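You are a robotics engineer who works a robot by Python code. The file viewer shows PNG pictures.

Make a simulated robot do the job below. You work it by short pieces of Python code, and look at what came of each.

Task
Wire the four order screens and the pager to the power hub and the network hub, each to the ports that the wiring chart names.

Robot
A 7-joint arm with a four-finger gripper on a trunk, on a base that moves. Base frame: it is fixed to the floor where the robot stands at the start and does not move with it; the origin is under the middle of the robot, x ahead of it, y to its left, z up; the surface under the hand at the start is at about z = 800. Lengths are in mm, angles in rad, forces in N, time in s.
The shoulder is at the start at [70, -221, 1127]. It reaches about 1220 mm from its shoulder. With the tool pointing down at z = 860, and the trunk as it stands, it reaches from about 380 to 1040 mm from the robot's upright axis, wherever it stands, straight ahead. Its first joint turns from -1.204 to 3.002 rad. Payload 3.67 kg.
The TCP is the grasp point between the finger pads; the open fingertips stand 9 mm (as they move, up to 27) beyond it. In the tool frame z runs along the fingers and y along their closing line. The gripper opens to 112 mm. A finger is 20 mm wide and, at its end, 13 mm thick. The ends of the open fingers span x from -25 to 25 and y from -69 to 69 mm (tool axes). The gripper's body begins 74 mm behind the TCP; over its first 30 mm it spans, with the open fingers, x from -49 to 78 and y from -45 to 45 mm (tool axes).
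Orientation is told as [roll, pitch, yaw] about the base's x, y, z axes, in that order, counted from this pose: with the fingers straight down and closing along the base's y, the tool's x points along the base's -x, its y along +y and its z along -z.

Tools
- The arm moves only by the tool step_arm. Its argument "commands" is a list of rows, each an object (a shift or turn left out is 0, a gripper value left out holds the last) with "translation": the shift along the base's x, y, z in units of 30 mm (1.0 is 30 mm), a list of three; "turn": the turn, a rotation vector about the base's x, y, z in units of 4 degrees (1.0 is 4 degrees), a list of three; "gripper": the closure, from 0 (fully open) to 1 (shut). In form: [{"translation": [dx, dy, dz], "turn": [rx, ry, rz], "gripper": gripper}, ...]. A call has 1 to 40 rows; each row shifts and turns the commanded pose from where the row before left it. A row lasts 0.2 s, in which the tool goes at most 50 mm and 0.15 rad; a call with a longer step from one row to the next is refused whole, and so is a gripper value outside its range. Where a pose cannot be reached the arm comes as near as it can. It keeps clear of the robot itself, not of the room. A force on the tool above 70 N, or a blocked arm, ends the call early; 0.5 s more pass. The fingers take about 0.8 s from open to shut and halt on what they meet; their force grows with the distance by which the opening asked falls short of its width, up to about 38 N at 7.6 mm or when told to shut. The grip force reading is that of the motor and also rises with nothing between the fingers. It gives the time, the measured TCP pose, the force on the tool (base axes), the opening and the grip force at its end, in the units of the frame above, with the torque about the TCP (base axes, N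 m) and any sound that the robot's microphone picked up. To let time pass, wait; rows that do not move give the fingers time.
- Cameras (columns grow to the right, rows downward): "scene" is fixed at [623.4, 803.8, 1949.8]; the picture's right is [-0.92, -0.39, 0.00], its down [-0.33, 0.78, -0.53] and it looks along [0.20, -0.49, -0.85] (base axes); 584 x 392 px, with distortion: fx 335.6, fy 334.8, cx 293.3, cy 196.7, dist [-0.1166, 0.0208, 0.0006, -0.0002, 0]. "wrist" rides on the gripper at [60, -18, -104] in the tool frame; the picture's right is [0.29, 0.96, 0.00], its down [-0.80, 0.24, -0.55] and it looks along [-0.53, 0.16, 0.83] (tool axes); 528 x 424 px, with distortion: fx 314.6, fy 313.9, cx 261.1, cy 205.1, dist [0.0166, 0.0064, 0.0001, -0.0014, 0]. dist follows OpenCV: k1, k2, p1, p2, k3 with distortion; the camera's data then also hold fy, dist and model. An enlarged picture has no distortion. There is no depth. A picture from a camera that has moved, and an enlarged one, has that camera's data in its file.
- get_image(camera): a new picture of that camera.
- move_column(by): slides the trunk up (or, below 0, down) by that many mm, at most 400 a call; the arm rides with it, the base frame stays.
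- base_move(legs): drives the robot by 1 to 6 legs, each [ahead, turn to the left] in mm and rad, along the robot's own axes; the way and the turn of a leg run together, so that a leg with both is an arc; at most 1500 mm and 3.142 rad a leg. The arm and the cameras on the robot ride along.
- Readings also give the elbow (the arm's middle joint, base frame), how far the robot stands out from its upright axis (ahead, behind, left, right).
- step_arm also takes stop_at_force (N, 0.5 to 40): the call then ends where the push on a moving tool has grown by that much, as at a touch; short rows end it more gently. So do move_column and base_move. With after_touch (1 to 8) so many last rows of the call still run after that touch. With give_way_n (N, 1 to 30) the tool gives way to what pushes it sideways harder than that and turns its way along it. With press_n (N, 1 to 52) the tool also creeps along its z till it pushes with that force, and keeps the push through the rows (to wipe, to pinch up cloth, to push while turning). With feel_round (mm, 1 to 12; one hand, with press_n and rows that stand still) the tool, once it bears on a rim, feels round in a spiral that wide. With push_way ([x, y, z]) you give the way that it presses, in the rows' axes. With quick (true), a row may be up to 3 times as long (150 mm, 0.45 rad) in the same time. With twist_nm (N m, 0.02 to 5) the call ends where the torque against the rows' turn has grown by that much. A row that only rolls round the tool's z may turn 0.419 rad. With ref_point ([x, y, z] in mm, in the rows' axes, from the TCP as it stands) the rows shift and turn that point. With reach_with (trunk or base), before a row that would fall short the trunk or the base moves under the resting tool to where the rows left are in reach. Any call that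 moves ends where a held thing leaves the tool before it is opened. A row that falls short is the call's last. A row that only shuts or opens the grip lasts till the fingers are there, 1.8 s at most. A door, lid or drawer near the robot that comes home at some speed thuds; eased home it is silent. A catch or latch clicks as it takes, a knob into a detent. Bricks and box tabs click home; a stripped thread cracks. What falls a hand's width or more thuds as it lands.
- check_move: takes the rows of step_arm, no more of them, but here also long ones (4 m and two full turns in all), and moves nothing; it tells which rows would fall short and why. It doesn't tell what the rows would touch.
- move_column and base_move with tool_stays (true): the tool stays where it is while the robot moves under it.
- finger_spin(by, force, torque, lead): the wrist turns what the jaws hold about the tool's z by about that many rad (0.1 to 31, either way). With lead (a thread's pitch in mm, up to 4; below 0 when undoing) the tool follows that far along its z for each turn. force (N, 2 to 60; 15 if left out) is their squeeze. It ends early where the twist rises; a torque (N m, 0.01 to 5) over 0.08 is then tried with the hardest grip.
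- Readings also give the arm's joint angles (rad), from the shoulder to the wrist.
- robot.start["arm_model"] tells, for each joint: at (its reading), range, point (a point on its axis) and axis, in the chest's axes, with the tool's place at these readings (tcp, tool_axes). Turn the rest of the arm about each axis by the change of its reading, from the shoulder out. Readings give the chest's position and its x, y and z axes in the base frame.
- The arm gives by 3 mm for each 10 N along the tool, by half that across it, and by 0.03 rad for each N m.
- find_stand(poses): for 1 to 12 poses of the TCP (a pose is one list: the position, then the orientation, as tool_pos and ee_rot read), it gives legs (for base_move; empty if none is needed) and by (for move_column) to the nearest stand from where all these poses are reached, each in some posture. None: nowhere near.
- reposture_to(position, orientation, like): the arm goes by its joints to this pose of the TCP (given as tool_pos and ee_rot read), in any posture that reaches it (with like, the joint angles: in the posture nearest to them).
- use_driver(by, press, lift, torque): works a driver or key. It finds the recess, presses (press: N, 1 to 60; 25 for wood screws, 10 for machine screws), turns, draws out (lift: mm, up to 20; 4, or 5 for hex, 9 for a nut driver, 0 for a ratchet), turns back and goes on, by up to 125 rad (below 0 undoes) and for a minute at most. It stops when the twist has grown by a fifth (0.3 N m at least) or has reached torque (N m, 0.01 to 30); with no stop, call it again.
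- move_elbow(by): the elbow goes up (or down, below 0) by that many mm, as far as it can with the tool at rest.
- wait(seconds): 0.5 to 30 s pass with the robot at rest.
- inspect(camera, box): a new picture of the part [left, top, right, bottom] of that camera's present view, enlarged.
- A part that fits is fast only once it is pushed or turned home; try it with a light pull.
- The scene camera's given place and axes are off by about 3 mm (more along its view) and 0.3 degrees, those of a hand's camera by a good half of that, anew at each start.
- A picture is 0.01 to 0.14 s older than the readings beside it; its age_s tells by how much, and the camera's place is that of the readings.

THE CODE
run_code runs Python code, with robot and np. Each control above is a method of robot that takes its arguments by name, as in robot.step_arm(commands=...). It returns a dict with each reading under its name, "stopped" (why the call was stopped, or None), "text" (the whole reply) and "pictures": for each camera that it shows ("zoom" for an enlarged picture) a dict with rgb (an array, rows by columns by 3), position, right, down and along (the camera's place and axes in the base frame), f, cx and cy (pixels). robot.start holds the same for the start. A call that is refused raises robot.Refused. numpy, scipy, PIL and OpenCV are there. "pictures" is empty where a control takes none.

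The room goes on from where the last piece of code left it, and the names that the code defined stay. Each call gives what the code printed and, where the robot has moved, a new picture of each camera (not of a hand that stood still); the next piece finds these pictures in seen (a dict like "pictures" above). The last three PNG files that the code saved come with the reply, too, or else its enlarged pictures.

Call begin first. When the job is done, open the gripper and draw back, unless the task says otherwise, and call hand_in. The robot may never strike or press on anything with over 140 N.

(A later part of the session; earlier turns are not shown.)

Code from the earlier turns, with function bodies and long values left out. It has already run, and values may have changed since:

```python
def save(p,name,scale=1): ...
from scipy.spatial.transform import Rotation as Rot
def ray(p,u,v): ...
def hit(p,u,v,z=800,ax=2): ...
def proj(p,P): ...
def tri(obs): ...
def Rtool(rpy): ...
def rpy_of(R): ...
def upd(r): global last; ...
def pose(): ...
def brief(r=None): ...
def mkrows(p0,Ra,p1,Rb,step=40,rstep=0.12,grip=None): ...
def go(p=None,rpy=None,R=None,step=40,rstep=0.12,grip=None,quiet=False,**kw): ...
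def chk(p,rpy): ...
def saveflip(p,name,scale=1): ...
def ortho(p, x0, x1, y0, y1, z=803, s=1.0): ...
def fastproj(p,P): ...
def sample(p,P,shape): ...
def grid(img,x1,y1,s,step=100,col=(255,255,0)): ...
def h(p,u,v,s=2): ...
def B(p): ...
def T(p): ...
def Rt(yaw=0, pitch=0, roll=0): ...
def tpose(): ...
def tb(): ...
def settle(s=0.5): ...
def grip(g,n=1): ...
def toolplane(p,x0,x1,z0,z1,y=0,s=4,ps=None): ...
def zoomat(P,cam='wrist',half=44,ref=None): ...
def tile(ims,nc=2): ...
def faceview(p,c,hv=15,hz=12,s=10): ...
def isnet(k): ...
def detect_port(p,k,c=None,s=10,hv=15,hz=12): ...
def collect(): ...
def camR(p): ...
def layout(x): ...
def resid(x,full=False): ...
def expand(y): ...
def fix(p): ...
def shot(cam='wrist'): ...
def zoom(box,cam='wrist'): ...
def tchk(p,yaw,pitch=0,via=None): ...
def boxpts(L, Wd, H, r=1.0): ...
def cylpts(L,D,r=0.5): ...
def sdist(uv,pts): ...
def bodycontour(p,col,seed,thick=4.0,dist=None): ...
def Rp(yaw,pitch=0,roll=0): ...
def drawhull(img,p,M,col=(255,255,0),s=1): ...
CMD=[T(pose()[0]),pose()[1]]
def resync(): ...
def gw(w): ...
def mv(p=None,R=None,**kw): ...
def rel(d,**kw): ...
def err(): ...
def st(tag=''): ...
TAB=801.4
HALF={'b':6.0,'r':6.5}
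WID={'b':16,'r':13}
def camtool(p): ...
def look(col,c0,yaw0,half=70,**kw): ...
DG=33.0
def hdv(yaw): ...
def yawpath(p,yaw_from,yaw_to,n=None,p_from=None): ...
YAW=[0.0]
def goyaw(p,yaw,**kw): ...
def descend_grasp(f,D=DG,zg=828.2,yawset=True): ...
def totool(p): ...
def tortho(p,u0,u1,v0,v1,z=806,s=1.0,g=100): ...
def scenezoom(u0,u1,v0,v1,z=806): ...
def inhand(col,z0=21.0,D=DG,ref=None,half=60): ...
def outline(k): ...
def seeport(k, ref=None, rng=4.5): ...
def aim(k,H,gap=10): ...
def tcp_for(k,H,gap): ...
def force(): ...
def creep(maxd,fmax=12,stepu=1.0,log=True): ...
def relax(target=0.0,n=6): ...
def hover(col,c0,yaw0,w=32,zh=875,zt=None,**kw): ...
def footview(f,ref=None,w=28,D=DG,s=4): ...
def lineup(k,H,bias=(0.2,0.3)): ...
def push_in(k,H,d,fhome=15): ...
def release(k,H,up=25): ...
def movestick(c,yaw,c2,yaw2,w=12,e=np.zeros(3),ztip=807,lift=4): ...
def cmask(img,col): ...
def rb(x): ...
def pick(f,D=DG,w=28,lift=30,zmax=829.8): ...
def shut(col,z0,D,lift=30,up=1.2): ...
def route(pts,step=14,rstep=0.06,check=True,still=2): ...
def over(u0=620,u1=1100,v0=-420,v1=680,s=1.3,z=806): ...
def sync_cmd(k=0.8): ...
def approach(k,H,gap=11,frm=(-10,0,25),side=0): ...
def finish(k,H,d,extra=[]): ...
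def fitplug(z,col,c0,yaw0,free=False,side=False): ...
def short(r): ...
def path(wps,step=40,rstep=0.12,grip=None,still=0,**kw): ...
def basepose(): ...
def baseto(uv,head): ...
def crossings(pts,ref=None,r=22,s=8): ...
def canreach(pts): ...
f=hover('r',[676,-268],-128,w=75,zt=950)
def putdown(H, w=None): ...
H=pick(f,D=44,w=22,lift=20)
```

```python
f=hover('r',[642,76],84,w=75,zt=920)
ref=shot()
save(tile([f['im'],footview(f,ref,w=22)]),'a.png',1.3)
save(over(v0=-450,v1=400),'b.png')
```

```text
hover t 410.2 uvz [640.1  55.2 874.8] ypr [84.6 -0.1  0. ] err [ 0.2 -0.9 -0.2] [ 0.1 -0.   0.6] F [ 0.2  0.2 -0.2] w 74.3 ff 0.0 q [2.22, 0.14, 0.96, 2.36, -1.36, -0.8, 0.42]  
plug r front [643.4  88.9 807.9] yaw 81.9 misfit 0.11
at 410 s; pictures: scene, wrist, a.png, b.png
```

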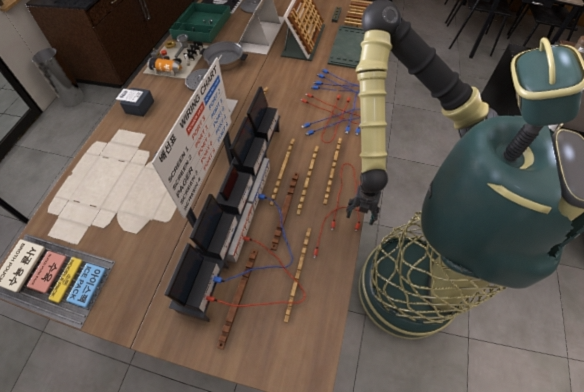

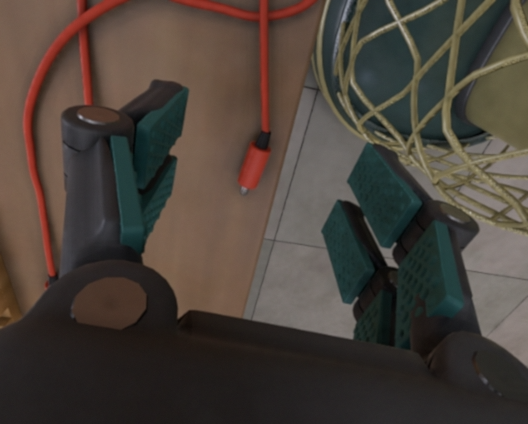

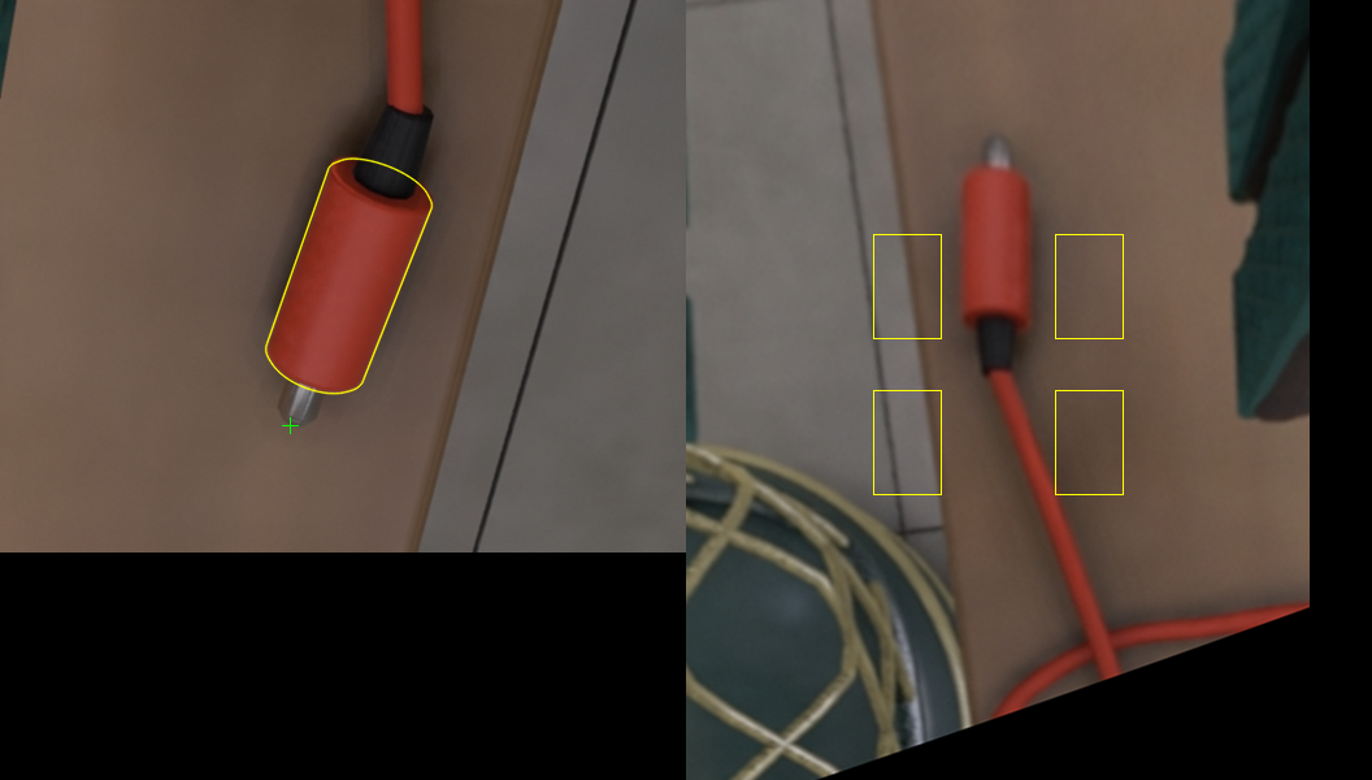

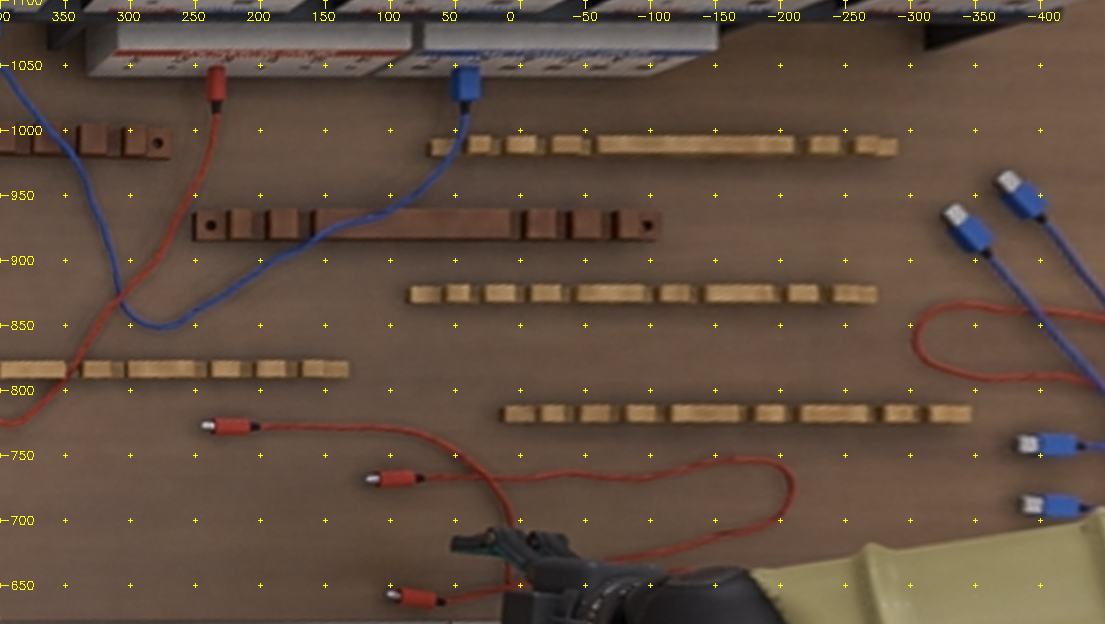

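```python
H=pick(f,w=24,lift=25)
if H:
    route([([675,-60,955],85),([705,-170,1080],60),([750,-190,1150],0),([870,-205,1060],0),([975,-218,985],0)],step=14)
    if approach('S4p',H,side=-2):
        d,H,ims=lineup('S4p',H,bias=(0,0.4)); save(tile(ims,3),'a.png',1.0)
```

```text
plug r front [644.1  87.5 807.9] yaw 82.1 misfit 0.13 
fine [-0.1 -1.6  0. ]
touch at 826.8 827.2 True F [-0.1 -0.2  1.8]
shut t 417.2 uvz [640.2  55.1 827.5] ypr [82.  -0.2  0. ] err [ 0.7 -2.2 -0.9] [0. 0. 0.] F [ 0.3 -0.2  0.1] w 12.7 ff 38.2 q [2.16, 0.08, 0.9, 2.35, -1.48, -0.75, 0.55]  
in hand [-34.5  -0.9  20.4  -0.1  -0.    0. ] tip [-44.   -0.9  20.4] cost 17.5 190
route t 432.6 uvz [ 975.1 -218.3  982.5] ypr [-0.1  0.1  0.2] err [ 0.1 -0.3 -2.5] [ 0.2  0.1 -0.1] F [0.2 0.4 0.3] w 12.7 ff 37.8 q [2.32, 0.55, 0.66, 1.78, -0.98, -1.07, 0.76]  
before S4p t 435.9 uvz [1015.1 -218.2  943. ] ypr [-0.1  0.1  0.2] err [2.5 0.9 1.3] [ 0.2  0.1 -0.1] F [-0.  -0.1 -0.3] w 12.5 ff 37.5 q [2.22, 0.51, 0.67, 1.68, -0.99, -1.05, 0.72]  
in hand [-34.5  -0.6  20.4   1.3  -0.1  -0. ] tip [-44.   -0.4  20.3] cost 37.0 233
S4p seen off [ 0.  -0.1  0.2] q 0.54 port-tip [ 8.99  0.27 -0.04] tool [1014.5 -218.1  942.2] [1015.1 -218.2  943. ]
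S4p seen off [ 0.  -0.3  0.4] q 0.51 port-tip [ 7.52 -0.16  0.11] tool [1016.1 -217.8  942.2] [1016.3 -217.2  941.7]
at 437 s; pictures: scene, wrist, a.png
```

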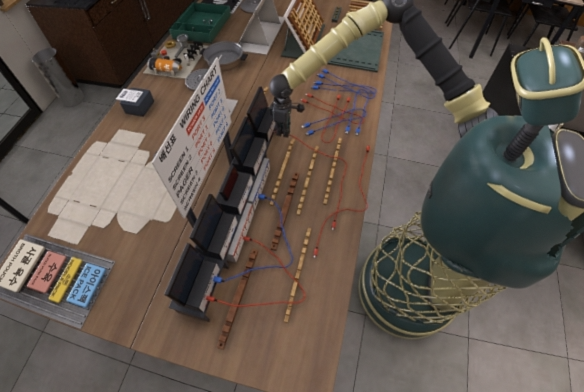

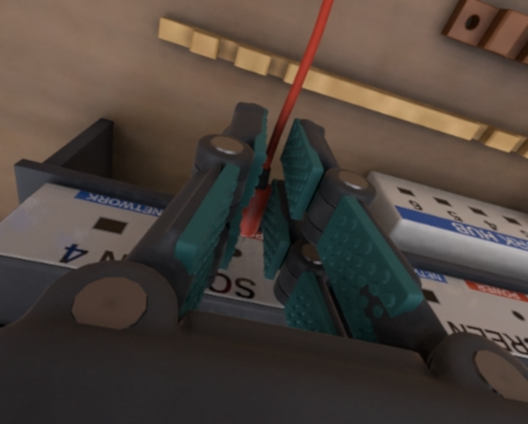

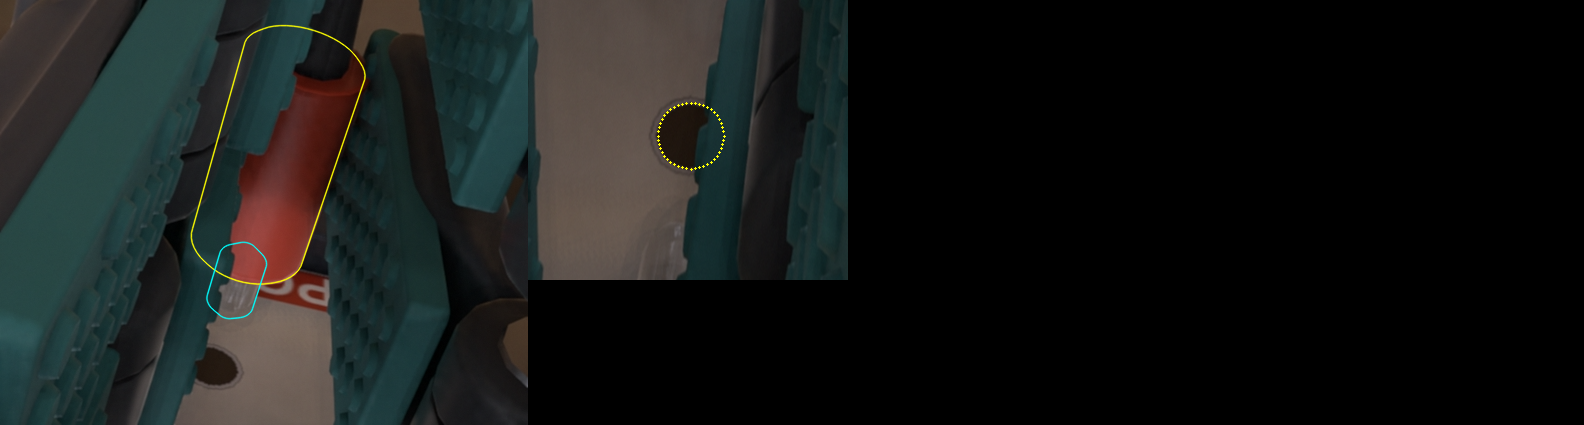

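```python
if finish('S4p',H,d):
    rel([-40,0,30])
    f=hover('r',[773,222],88,w=75,zt=1000); ref=shot()
    save(tile([f['im'],footview(f,ref,w=24)]),'b.png',1.0); save(over(v0=-450,v1=400),'c.png')
```

```text
-1.5:(0.0 -0.0 -0.4) -0.5:(-0.1 -0.2 0.2) 0.5:(0.0 -0.0 0.1) 1.5:(-0.0 0.0 -0.3) 2.5:(-0.1 0.0 -0.2) 3.1:(-1.5 1.9 -1.8) 3.5:(-3.3 1.8 -0.3) 4.1:(-4.7 0.3 -0.4) 5.0:(-5.2 0.4 0.1) 5.5:(-6.6 2.2 0.0) 5.8:(-8.9 1.9 0.0) 6.7:(-9.3 -0.2 0.3) 8.1:(-8.1 0.2 0.0) 9.2:(-7.8 1.0 -0.0) snap 10.1:(-8.1 1.5 0.4) 10.3:(-10.8 -1.4 0.7) 10.3:(-14.0 -0.8 1.0)
S4p home side shift [ 1.1 -0.4]
light pull [ 2.6 -0.1  0.5] drew 0.7 
off t 464.8 uvz [1007.4 -216.9  992.7] ypr [-0.1 -0.1 -0.1] err [1.9 0.6 1.1] [-0.1 -0.1 -0.1] F [-0.3 -0.2  0.2] w 21.1 ff 0.1 q [2.29, 0.52, 0.68, 1.69, -0.95, -1.11, 0.71]  
hover t 471.3 uvz [773.1 201.6 876.4] ypr [87.8  0.1  0.1] err [ 0.8 -0.4  1.4] [-0.1  0.1 -0.2] F [ 0.1  0.2 -0. ] w 73.9 ff 0.1 q [2.07, -0.02, 1.06, 1.89, -1.18, -0.96, 0.09]  
plug r front [775.6 231.4 807.9] yaw 90.7 misfit 0.13
at 471 s; pictures: scene, wrist, a.png, b.png, c.png
```

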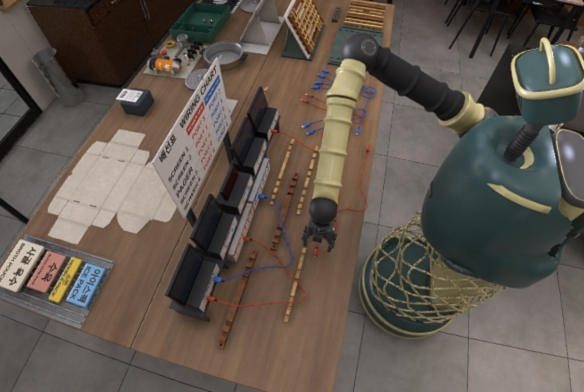

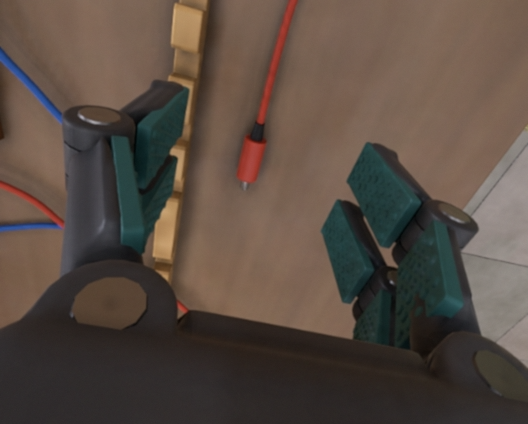

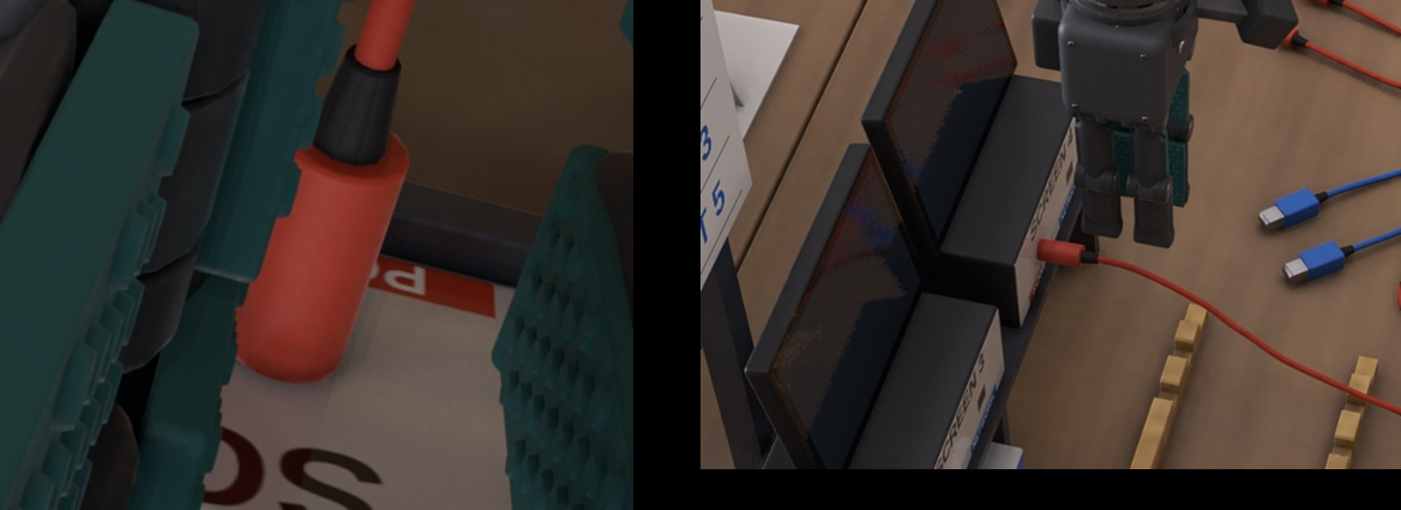

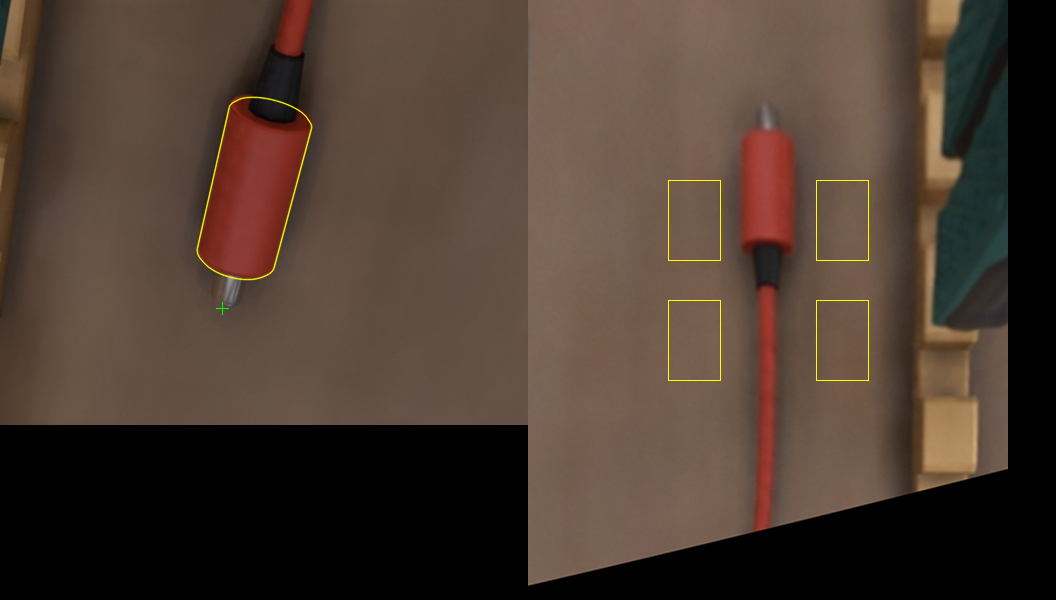

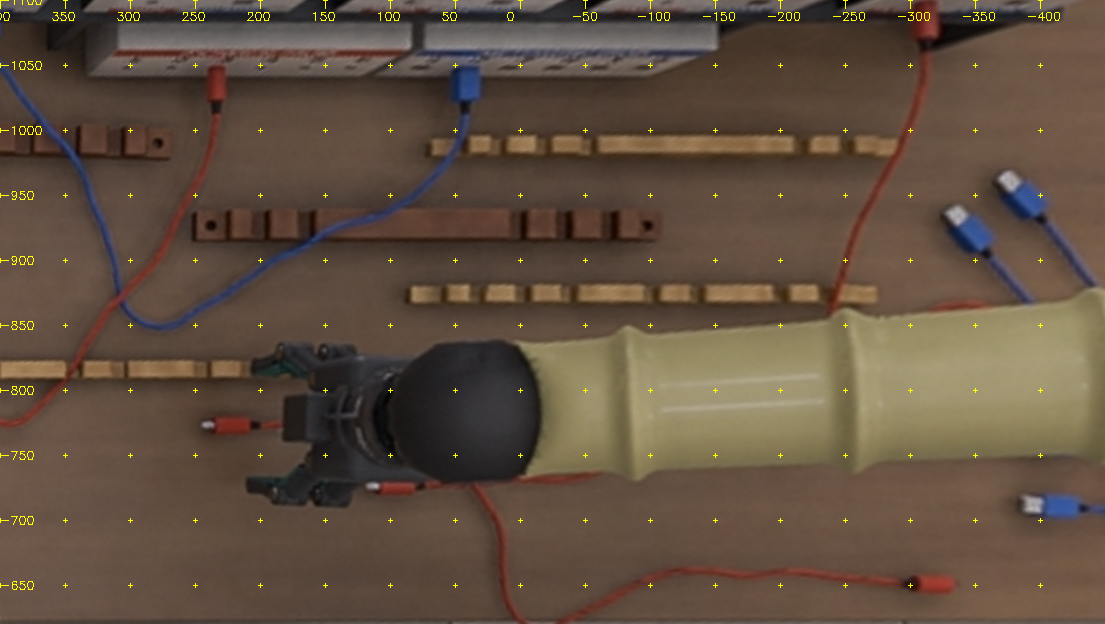

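```python
H=pick(f,w=24,lift=25)
if H:
    route([([775,130,910],90),([750,50,1020],90),([725,40,1160],90),([712,70,1290],90),([705,200,1310],90)],step=14)
    a_=over(v0=-450,v1=450,s=1.0)
    route([([735,285,1160],30),([850,305,1020],0),([965,307,905],0)],step=14)
    if approach('P1',H,side=-2,frm=(-4,0,25)):
        d,H,ims=lineup('P1',H,bias=(0,0.4)); save(tile(ims,3),'a.png',1.0)
    save(np.vstack([a_,over(v0=-450,v1=450,s=1.0)]),'b.png')
```

```text
plug r front [774.5 231.6 807.9] yaw 90.8 misfit 0.1 
fine [-0.3 -2.   0. ]
touch at 825.8 828.1 True F [0.7 0.5 1.2]
shut t 478.5 uvz [777.4 199.5 828.5] ypr [90.8  0.1  0. ] err [ 0.1  1.  -0.8] [-0.   0.1 -0. ] F [-0.2  0.2 -0.2] w 12.9 ff 38.0 q [2.01, -0.05, 1.0, 1.87, -1.24, -0.92, 0.06]  
in hand [-33.9  -0.7  20.2   0.5  -0.1   0. ] tip [-43.4  -0.7  20.2] cost 15.3 189
route t 490.7 uvz [ 705.9  200.9 1307.8] ypr [90.3 -0.1 -0.1] err [ 0.9  0.9 -2.2] [ 0.1 -0.1  0.3] F [ 0.   0.1 -0.2] w 12.9 ff 38.4 q [2.51, 0.12, 1.41, 1.69, -0.64, -1.48, -0.17]  
route t 500.8 uvz [969.1 308.8 904.6] ypr [ 0.3 -0.1 -0.2] err [ 4.1  1.8 -0.4] [-0.2 -0.1  0.3] F [ 0.6 -0.  -0.4] w 12.9 ff 37.3 q [2.07, -0.32, 0.84, 1.22, -0.69, -1.05, 1.06]  
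before P1 t 503.9 uvz [994.5 307.  848. ] ypr [ 0.3 -0.1 -0.1] err [ 1.3  1.3 -0.6] [-0.1 -0.1  0.3] F [-0.1  0.1 -0.3] w 12.9 ff 37.9 q [1.96, -0.32, 0.83, 1.13, -0.77, -1.06, 1.05]  
in hand [-34.   -0.6  20.2   1.   -0.1  -0. ] tip [-43.5  -0.4  20.2] cost 16.8 188
P1 seen off [ 0.   0.4 -0.3] q 0.6 port-tip [10.75  1.01 -0.67] tool [993.  306.6 849.4] [994.5 307.  848. ]
P1 seen off [ 0.   1.4 -0.3] q 0.55 port-tip [8.48 0.46 0.85] tool [995.8 308.2 847.9] [995.6 307.5 848.2]
P1 seen off [0.  0.1 0.4] q 0.48 port-tip [ 8.02 -0.57 -0.06] tool [995.7 307.9 849.2] [997.3 308.9 847.4]
P1 seen off [0.  0.  0.4] q 0.48 port-tip [ 7.93 -0.55 -0.06] tool [995.8 307.8 849.2] [997.4 308.8 847.4]
at 507 s; pictures: scene, wrist, a.png, b.png
```

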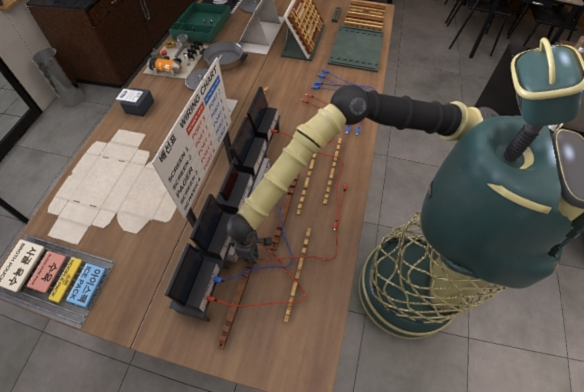

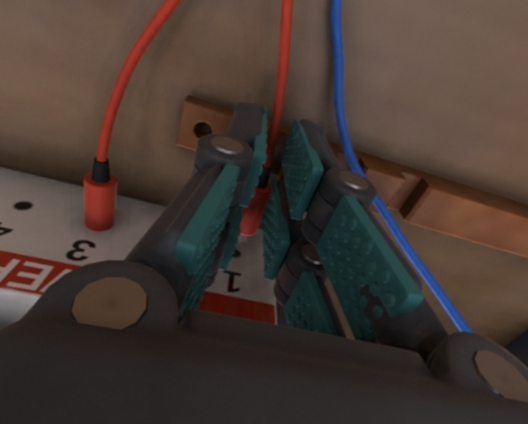

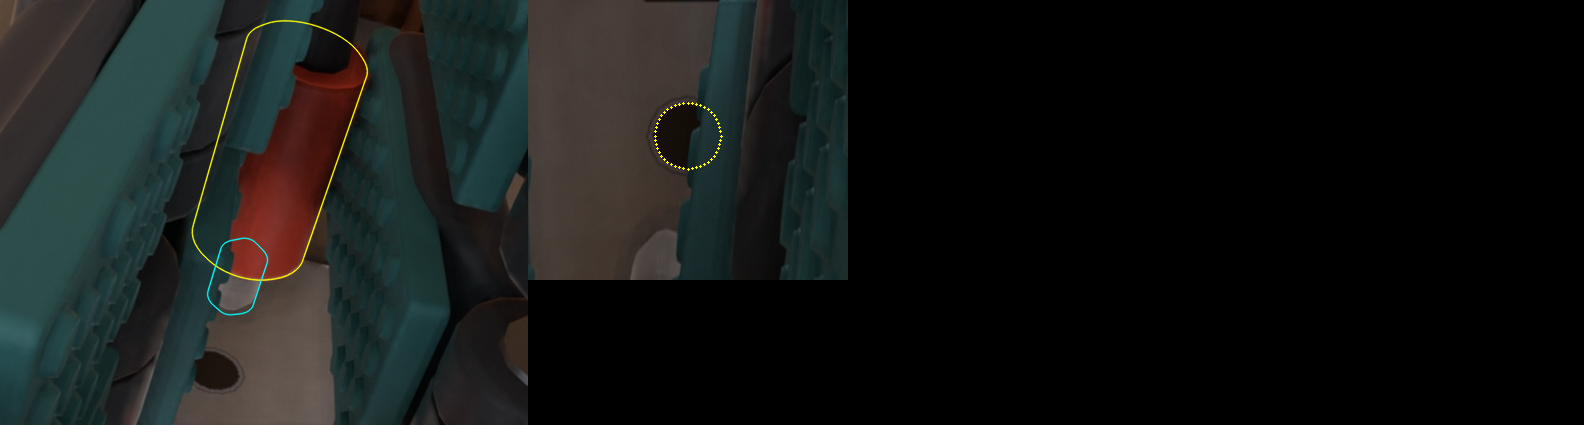

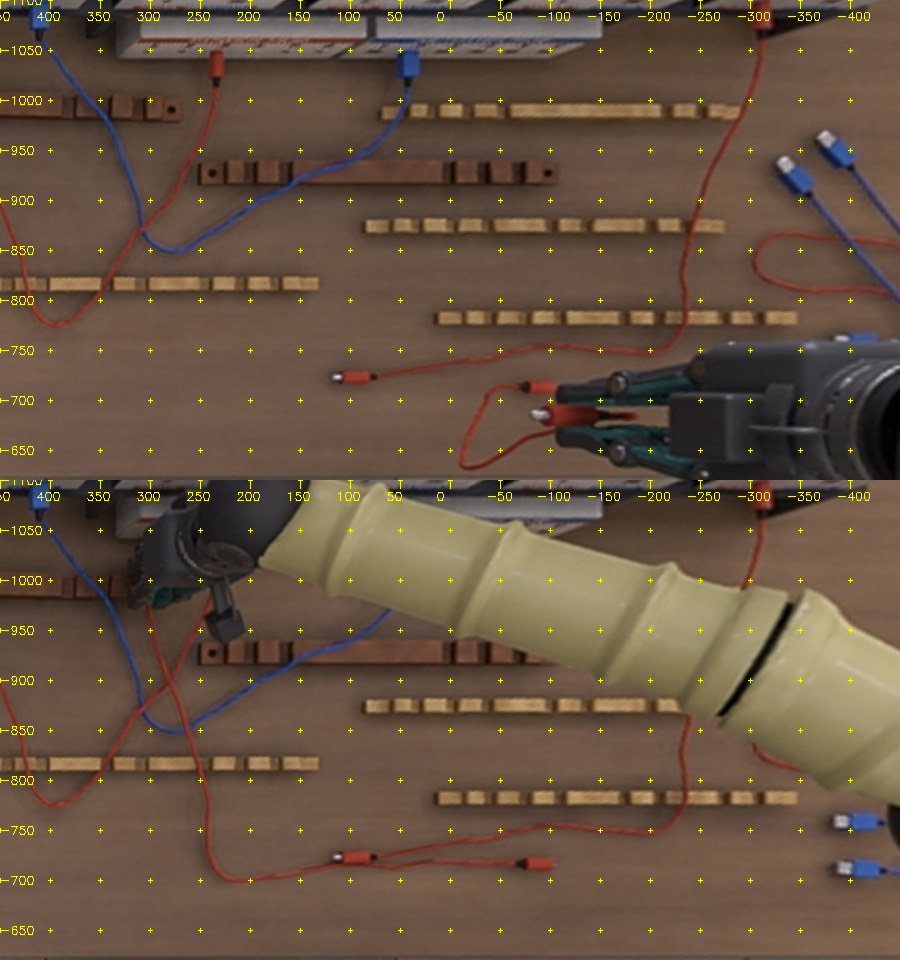

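```python
if finish('P1',H,d):
    rel([-40,0,70])
    goyaw([700,60,960],0,grip=gw(80),still=3); ref=shot()
    z=zoomat(B([720,85,805]),half=80,ref=ref); save(tortho(z,680,770,10,160,z=805,s=6,g=0),'c.png')
    f=hover('r',[717,-90],-90,w=75,zt=950); ref=shot()
    save(tile([f['im'],footview(f,ref,w=24)]),'b.png',1.0)
```

```text
-1.5:(0.7 -0.3 0.0) -0.5:(0.0 0.0 -0.2) 0.5:(-0.1 0.3 0.1) 0.9:(-1.9 0.4 1.5) 1.7:(-2.6 -0.5 0.9) 2.6:(-2.9 1.1 0.7) 3.3:(-4.0 0.3 -0.1) 3.9:(-5.3 0.2 -0.2) 4.4:(-7.2 -0.6 -0.3) 4.8:(-9.0 0.2 0.1) 5.6:(-9.6 0.8 0.1) 7.2:(-7.7 0.7 -0.1) 8.2:(-7.8 1.2 0.0) 9.1:(-8.0 -0.5 0.1) snap 9.7:(-9.4 -1.9 0.5) 10.4:(-10.2 -0.2 0.3) 10.6:(-13.1 -0.7 0.7)
P1 home side shift [0.  0.5]
light pull [2.1 1.4 0.6] drew 0.0 
off t 536.7 uvz [986.9 306.7 901.1] ypr [ 0.1 -0.1  0.2] err [0.9 0.  1.4] [ 0.2 -0.1  0.1] F [-0.  -0.   0.3] w 21.2 ff 0.1 q [2.02, -0.3, 0.87, 1.16, -0.76, -1.09, 1.06]  
hover t 545.3 uvz [718.3 -71.  873.6] ypr [-90.1   0.1   0.2] err [ 1.3 -1.  -1.4] [ 0.1 -0.2 -0.1] F [ 0.3 -0.2 -0.5] w 74.5 ff 0.1 q [2.6, -0.11, 0.38, 2.35, -0.4, -0.26, 2.32]  
plug r front [ 718.2 -105.7  807.9] yaw -92.0 misfit 0.1
at 545 s; pictures: scene, wrist, a.png, c.png, b.png
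```

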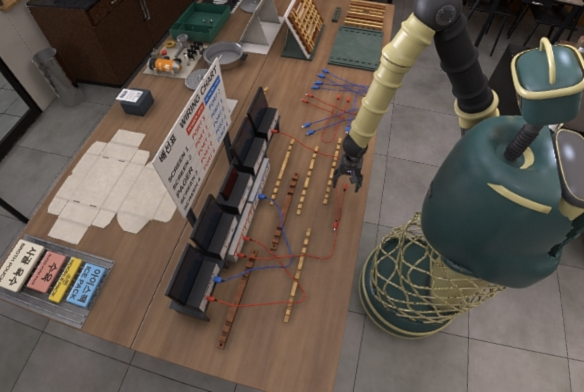

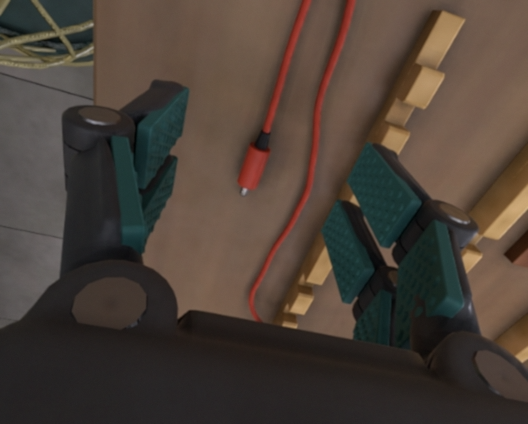

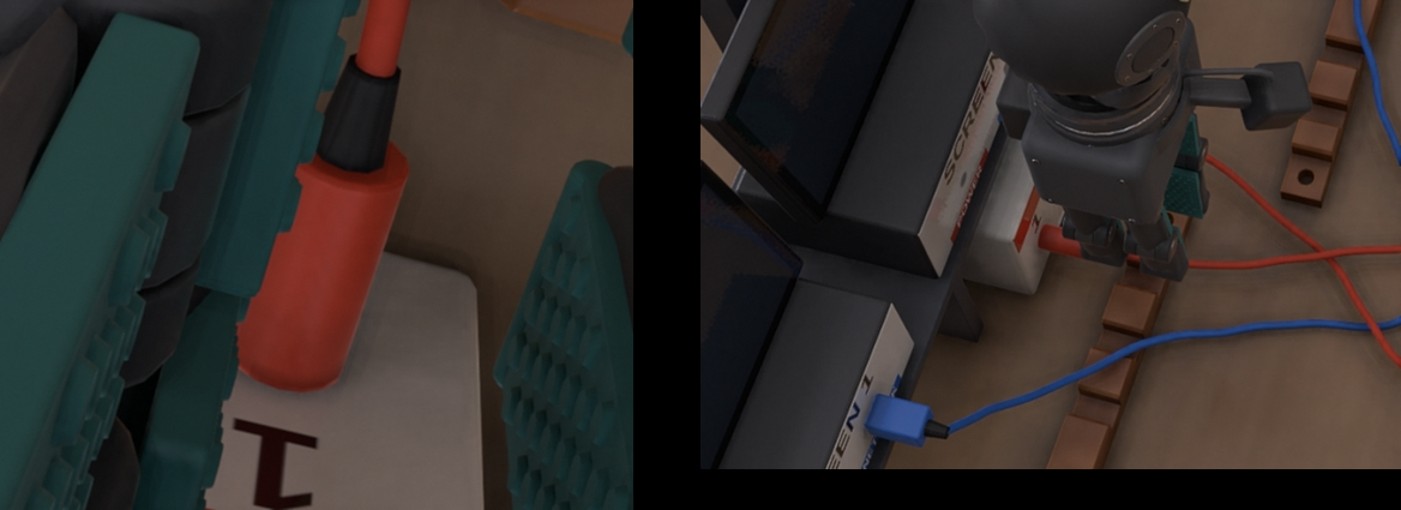

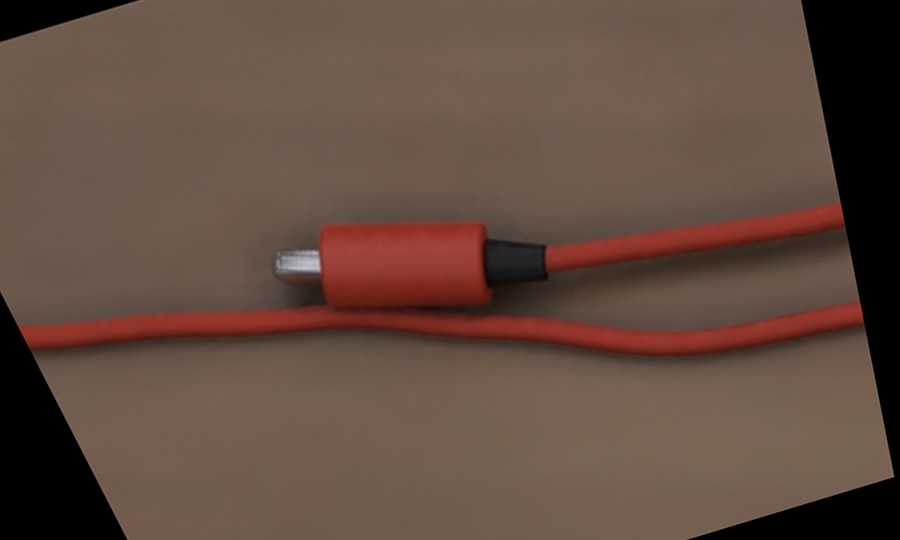

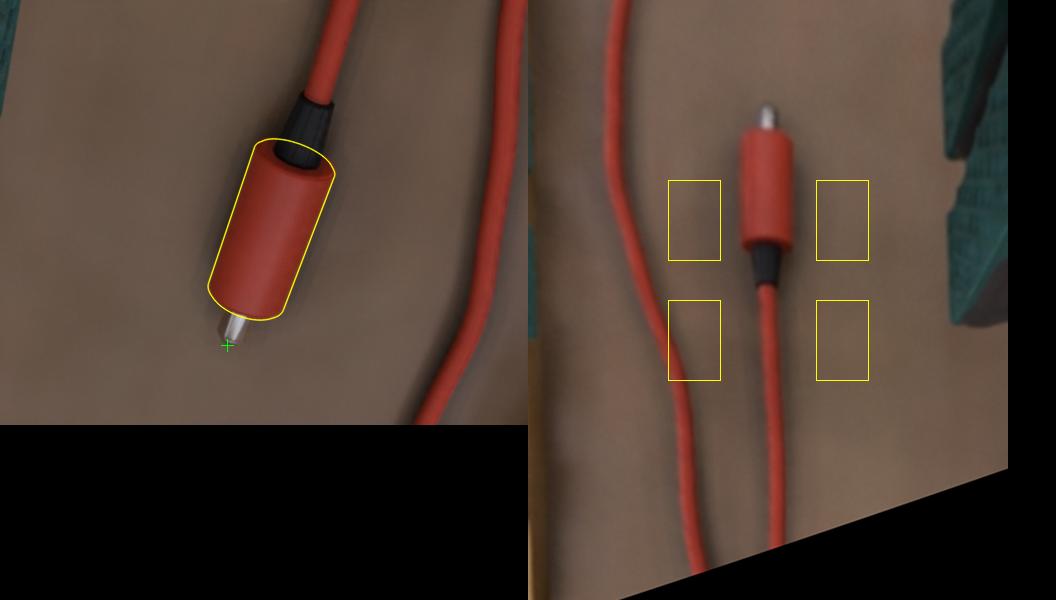

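```python
def pick(f,D=DG,w=28,lift=30,zmax=829.8,side=0):
    col=f['col']; cur,Rc=camtool(f['z']); lf=np.array([-f['hd'][1],f['hd'][0],0]); tgt=f['front']-D*f['hd']+side*lf
    d=tgt-cur; d[2]=0; base=CMD[0]+d; dz=cur[2]-CMD[0][2]
    dR=Rt(f['yaw'])@Rc.T; rv=Rot.from_matrix(dR).as_rotvec(); YAW[0]=f['yaw']
    if np.linalg.norm(rv[:2])<0.007: rv[:2]=0
    Rn=Rot.from_rotvec(rv).as_matrix()@CMD[1]
    r=path([(base,Rn)],step=20,still=1); grip(gw(max(w,WID[col]+14))); r=mv([base[0],base[1],852-dz],step=15,still=2)
    f2=look(col,(f['front']-13*f['hd'])[:2],f['yaw'],half=60); cur,Rc=camtool(f2['z'])
    if f2['mis']<0.7 and np.linalg.norm(f2['front']-f['front'])<4: tgt=f2['front']-D*f['hd']+side*lf
    d=tgt-cur; d[2]=0; print('fine',d.round(1))
    if w<WID[col]+14: grip(gw(w))
    base=CMD[0]+d; dz=cur[2]-CMD[0][2]
    r=path([([base[0],base[1],847-dz],None),([base[0],base[1],833-dz],None)],step=4,stop_at_force=3)
    if not r['stopped']: r=mv([base[0],base[1],823-dz],step=1.5,stop_at_force=3)
    zc=camtool(shot())[0][2]; zt=tpose()[0][2]; print('touch at',round(zc,1),round(zt,1),bool(r['stopped']),'F',force().round(1))
    zm=0.6*zc+0.4*zt
    if zm>zmax or not r['stopped']:
        print('NOT on the table'); return None
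    zm=827.2+(zm-827.2)*(0.5 if zm<829.5 else 0.9)
    return shut(col,zm+1.2-TAB-HALF[col],D,lift)
H=pick(f,w=20,side=-1.5,lift=25)
if H:
    route([([712,50,950],-90),([705,200,1110],-70),([770,250,1210],-20),([795,320,1190],0),([880,335,1065],0),([975,322,985],0)],step=14)
    if approach('S2p',H,side=-2):
        d,H,ims=lineup('S2p',H,bias=(0,0.4)); save(tile(ims,3),'a.png',1.0)
```

```text
plug r front [ 717.8 -107.9  807.9] yaw -91.8 misfit 0.09 
fine [ 0.6 -1.   0. ]
touch at 827.4 826.6 True F [1.  0.5 0.4]
shut t 552.3 uvz [717.8 -73.6 828.4] ypr [-91.9   0.1   0.1] err [ 0.3 -0.5  0.6] [-0.2  0.   0.1] F [-0.3  0.7 -0.1] w 12.9 ff 37.6 q [2.51, -0.18, 0.34, 2.34, -0.38, -0.16, 2.32]  
in hand [-32.8  -0.7  20.4   0.8  -0.1  -0. ] tip [-42.3  -0.5  20.4] cost 16.9 190
route t 568.4 uvz [975.9 322.2 984. ] ypr [-0.2 -0.4 -0.1] err [ 0.9  0.2 -1. ] [-0.1 -0.4 -0.2] F [ 0.6  0.  -0.6] w 12.9 ff 37.7 q [2.09, -0.28, 0.98, 1.15, -0.76, -1.21, 1.09]  
before S2p t 572.1 uvz [1014.5  322.6  943.3] ypr [-0.2  0.1 -0.2] err [0.2 2.1 1.5] [-0.2  0.1 -0.2] F [ 0.2 -0.1  0.1] w 12.9 ff 37.8 q [1.99, -0.31, 0.94, 1.02, -0.79, -1.23, 1.03]  
in hand [-33.   -0.6  20.4   0.6  -0.1   0. ] tip [-42.5  -0.5  20.4] cost 19.2 118
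S2p seen off [ 0.   0.  -0.3] q 0.63 port-tip [11.11  1.43 -0.37] tool [1014.   321.3  942.5] [1014.5  322.6  943.3]
S2p seen off [ 0.   0.5 -0.4] q 0.54 port-tip [ 8.4 -0.2  0.2] tool [1017.   323.4  941.9] [1016.8  322.5  942.4]
at 573 s; pictures: scene, wrist, a.png
```

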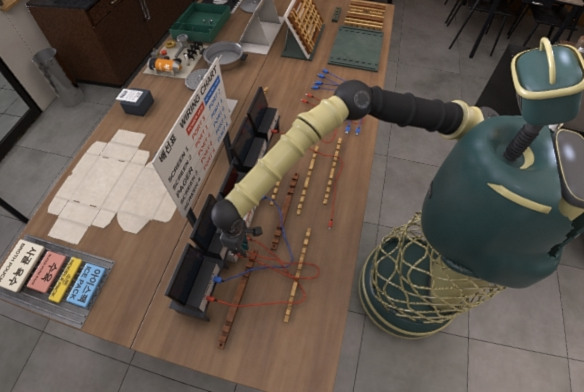

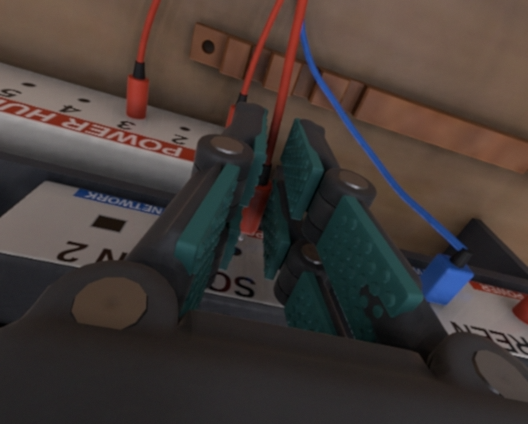

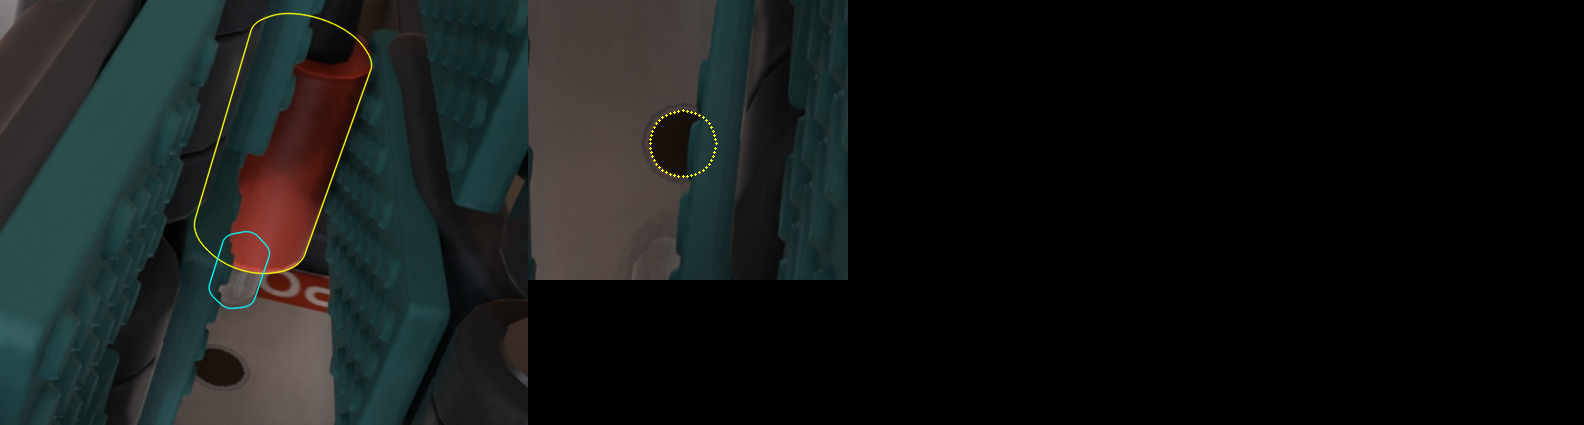

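```python
if finish('S2p',H,d):
    rel([-40,0,20])
    f=hover('r',[727,98],95,w=75,zt=1000); ref=shot()
    save(tile([f['im'],footview(f,ref,w=24)]),'b.png',1.0); save(over(v0=-450,v1=600),'c.png')
```

```text
-1.5:(0.1 0.1 -0.0) -0.6:(-0.4 -0.3 0.7) 0.1:(-1.3 0.9 1.1) 0.9:(-2.1 -0.6 0.7) 1.6:(-3.1 -0.1 0.5) 2.4:(-3.5 -0.2 0.6) 3.1:(-4.8 0.2 0.6) 3.7:(-5.9 0.5 0.4) 4.5:(-6.7 0.0 0.0) 4.9:(-8.7 -0.7 0.5) 5.8:(-9.1 -1.0 0.8) 6.9:(-8.6 0.4 -0.0) 8.1:(-8.0 -0.1 -0.1) snap 9.0:(-8.3 -0.3 -0.1) 9.3:(-10.5 -1.2 -0.3) 9.3:(-13.8 -0.5 -0.3)
S2p home side shift [-0.2  0.4]
light pull [ 2.4 -0.3 -1.3] drew 1.0 
off t 600.0 uvz [1008.1  324.3  992.7] ypr [-0.1  0.2 -0.1] err [-0.6  2.4  0.6] [-0.1  0.2 -0.1] F [-0.  -0.2 -0.1] w 21.2 ff 0.0 q [2.04, -0.3, 0.97, 1.02, -0.76, -1.27, 1.02]  
hover t 606.2 uvz [729.9  80.2 874.2] ypr [95.   0.2 -0.1] err [ 1.1  2.1 -0.8] [-0.2 -0.1 -0. ] F [ 0.1  0.3 -0.4] w 74.7 ff 0.0 q [2.07, 0.21, 1.04, 2.16, -1.34, -0.98, 0.06]  
plug r front [744.7 104.8 807.9] yaw 88.9 misfit 0.09
at 606 s; pictures: scene, wrist, a.png, b.png, c.png
```

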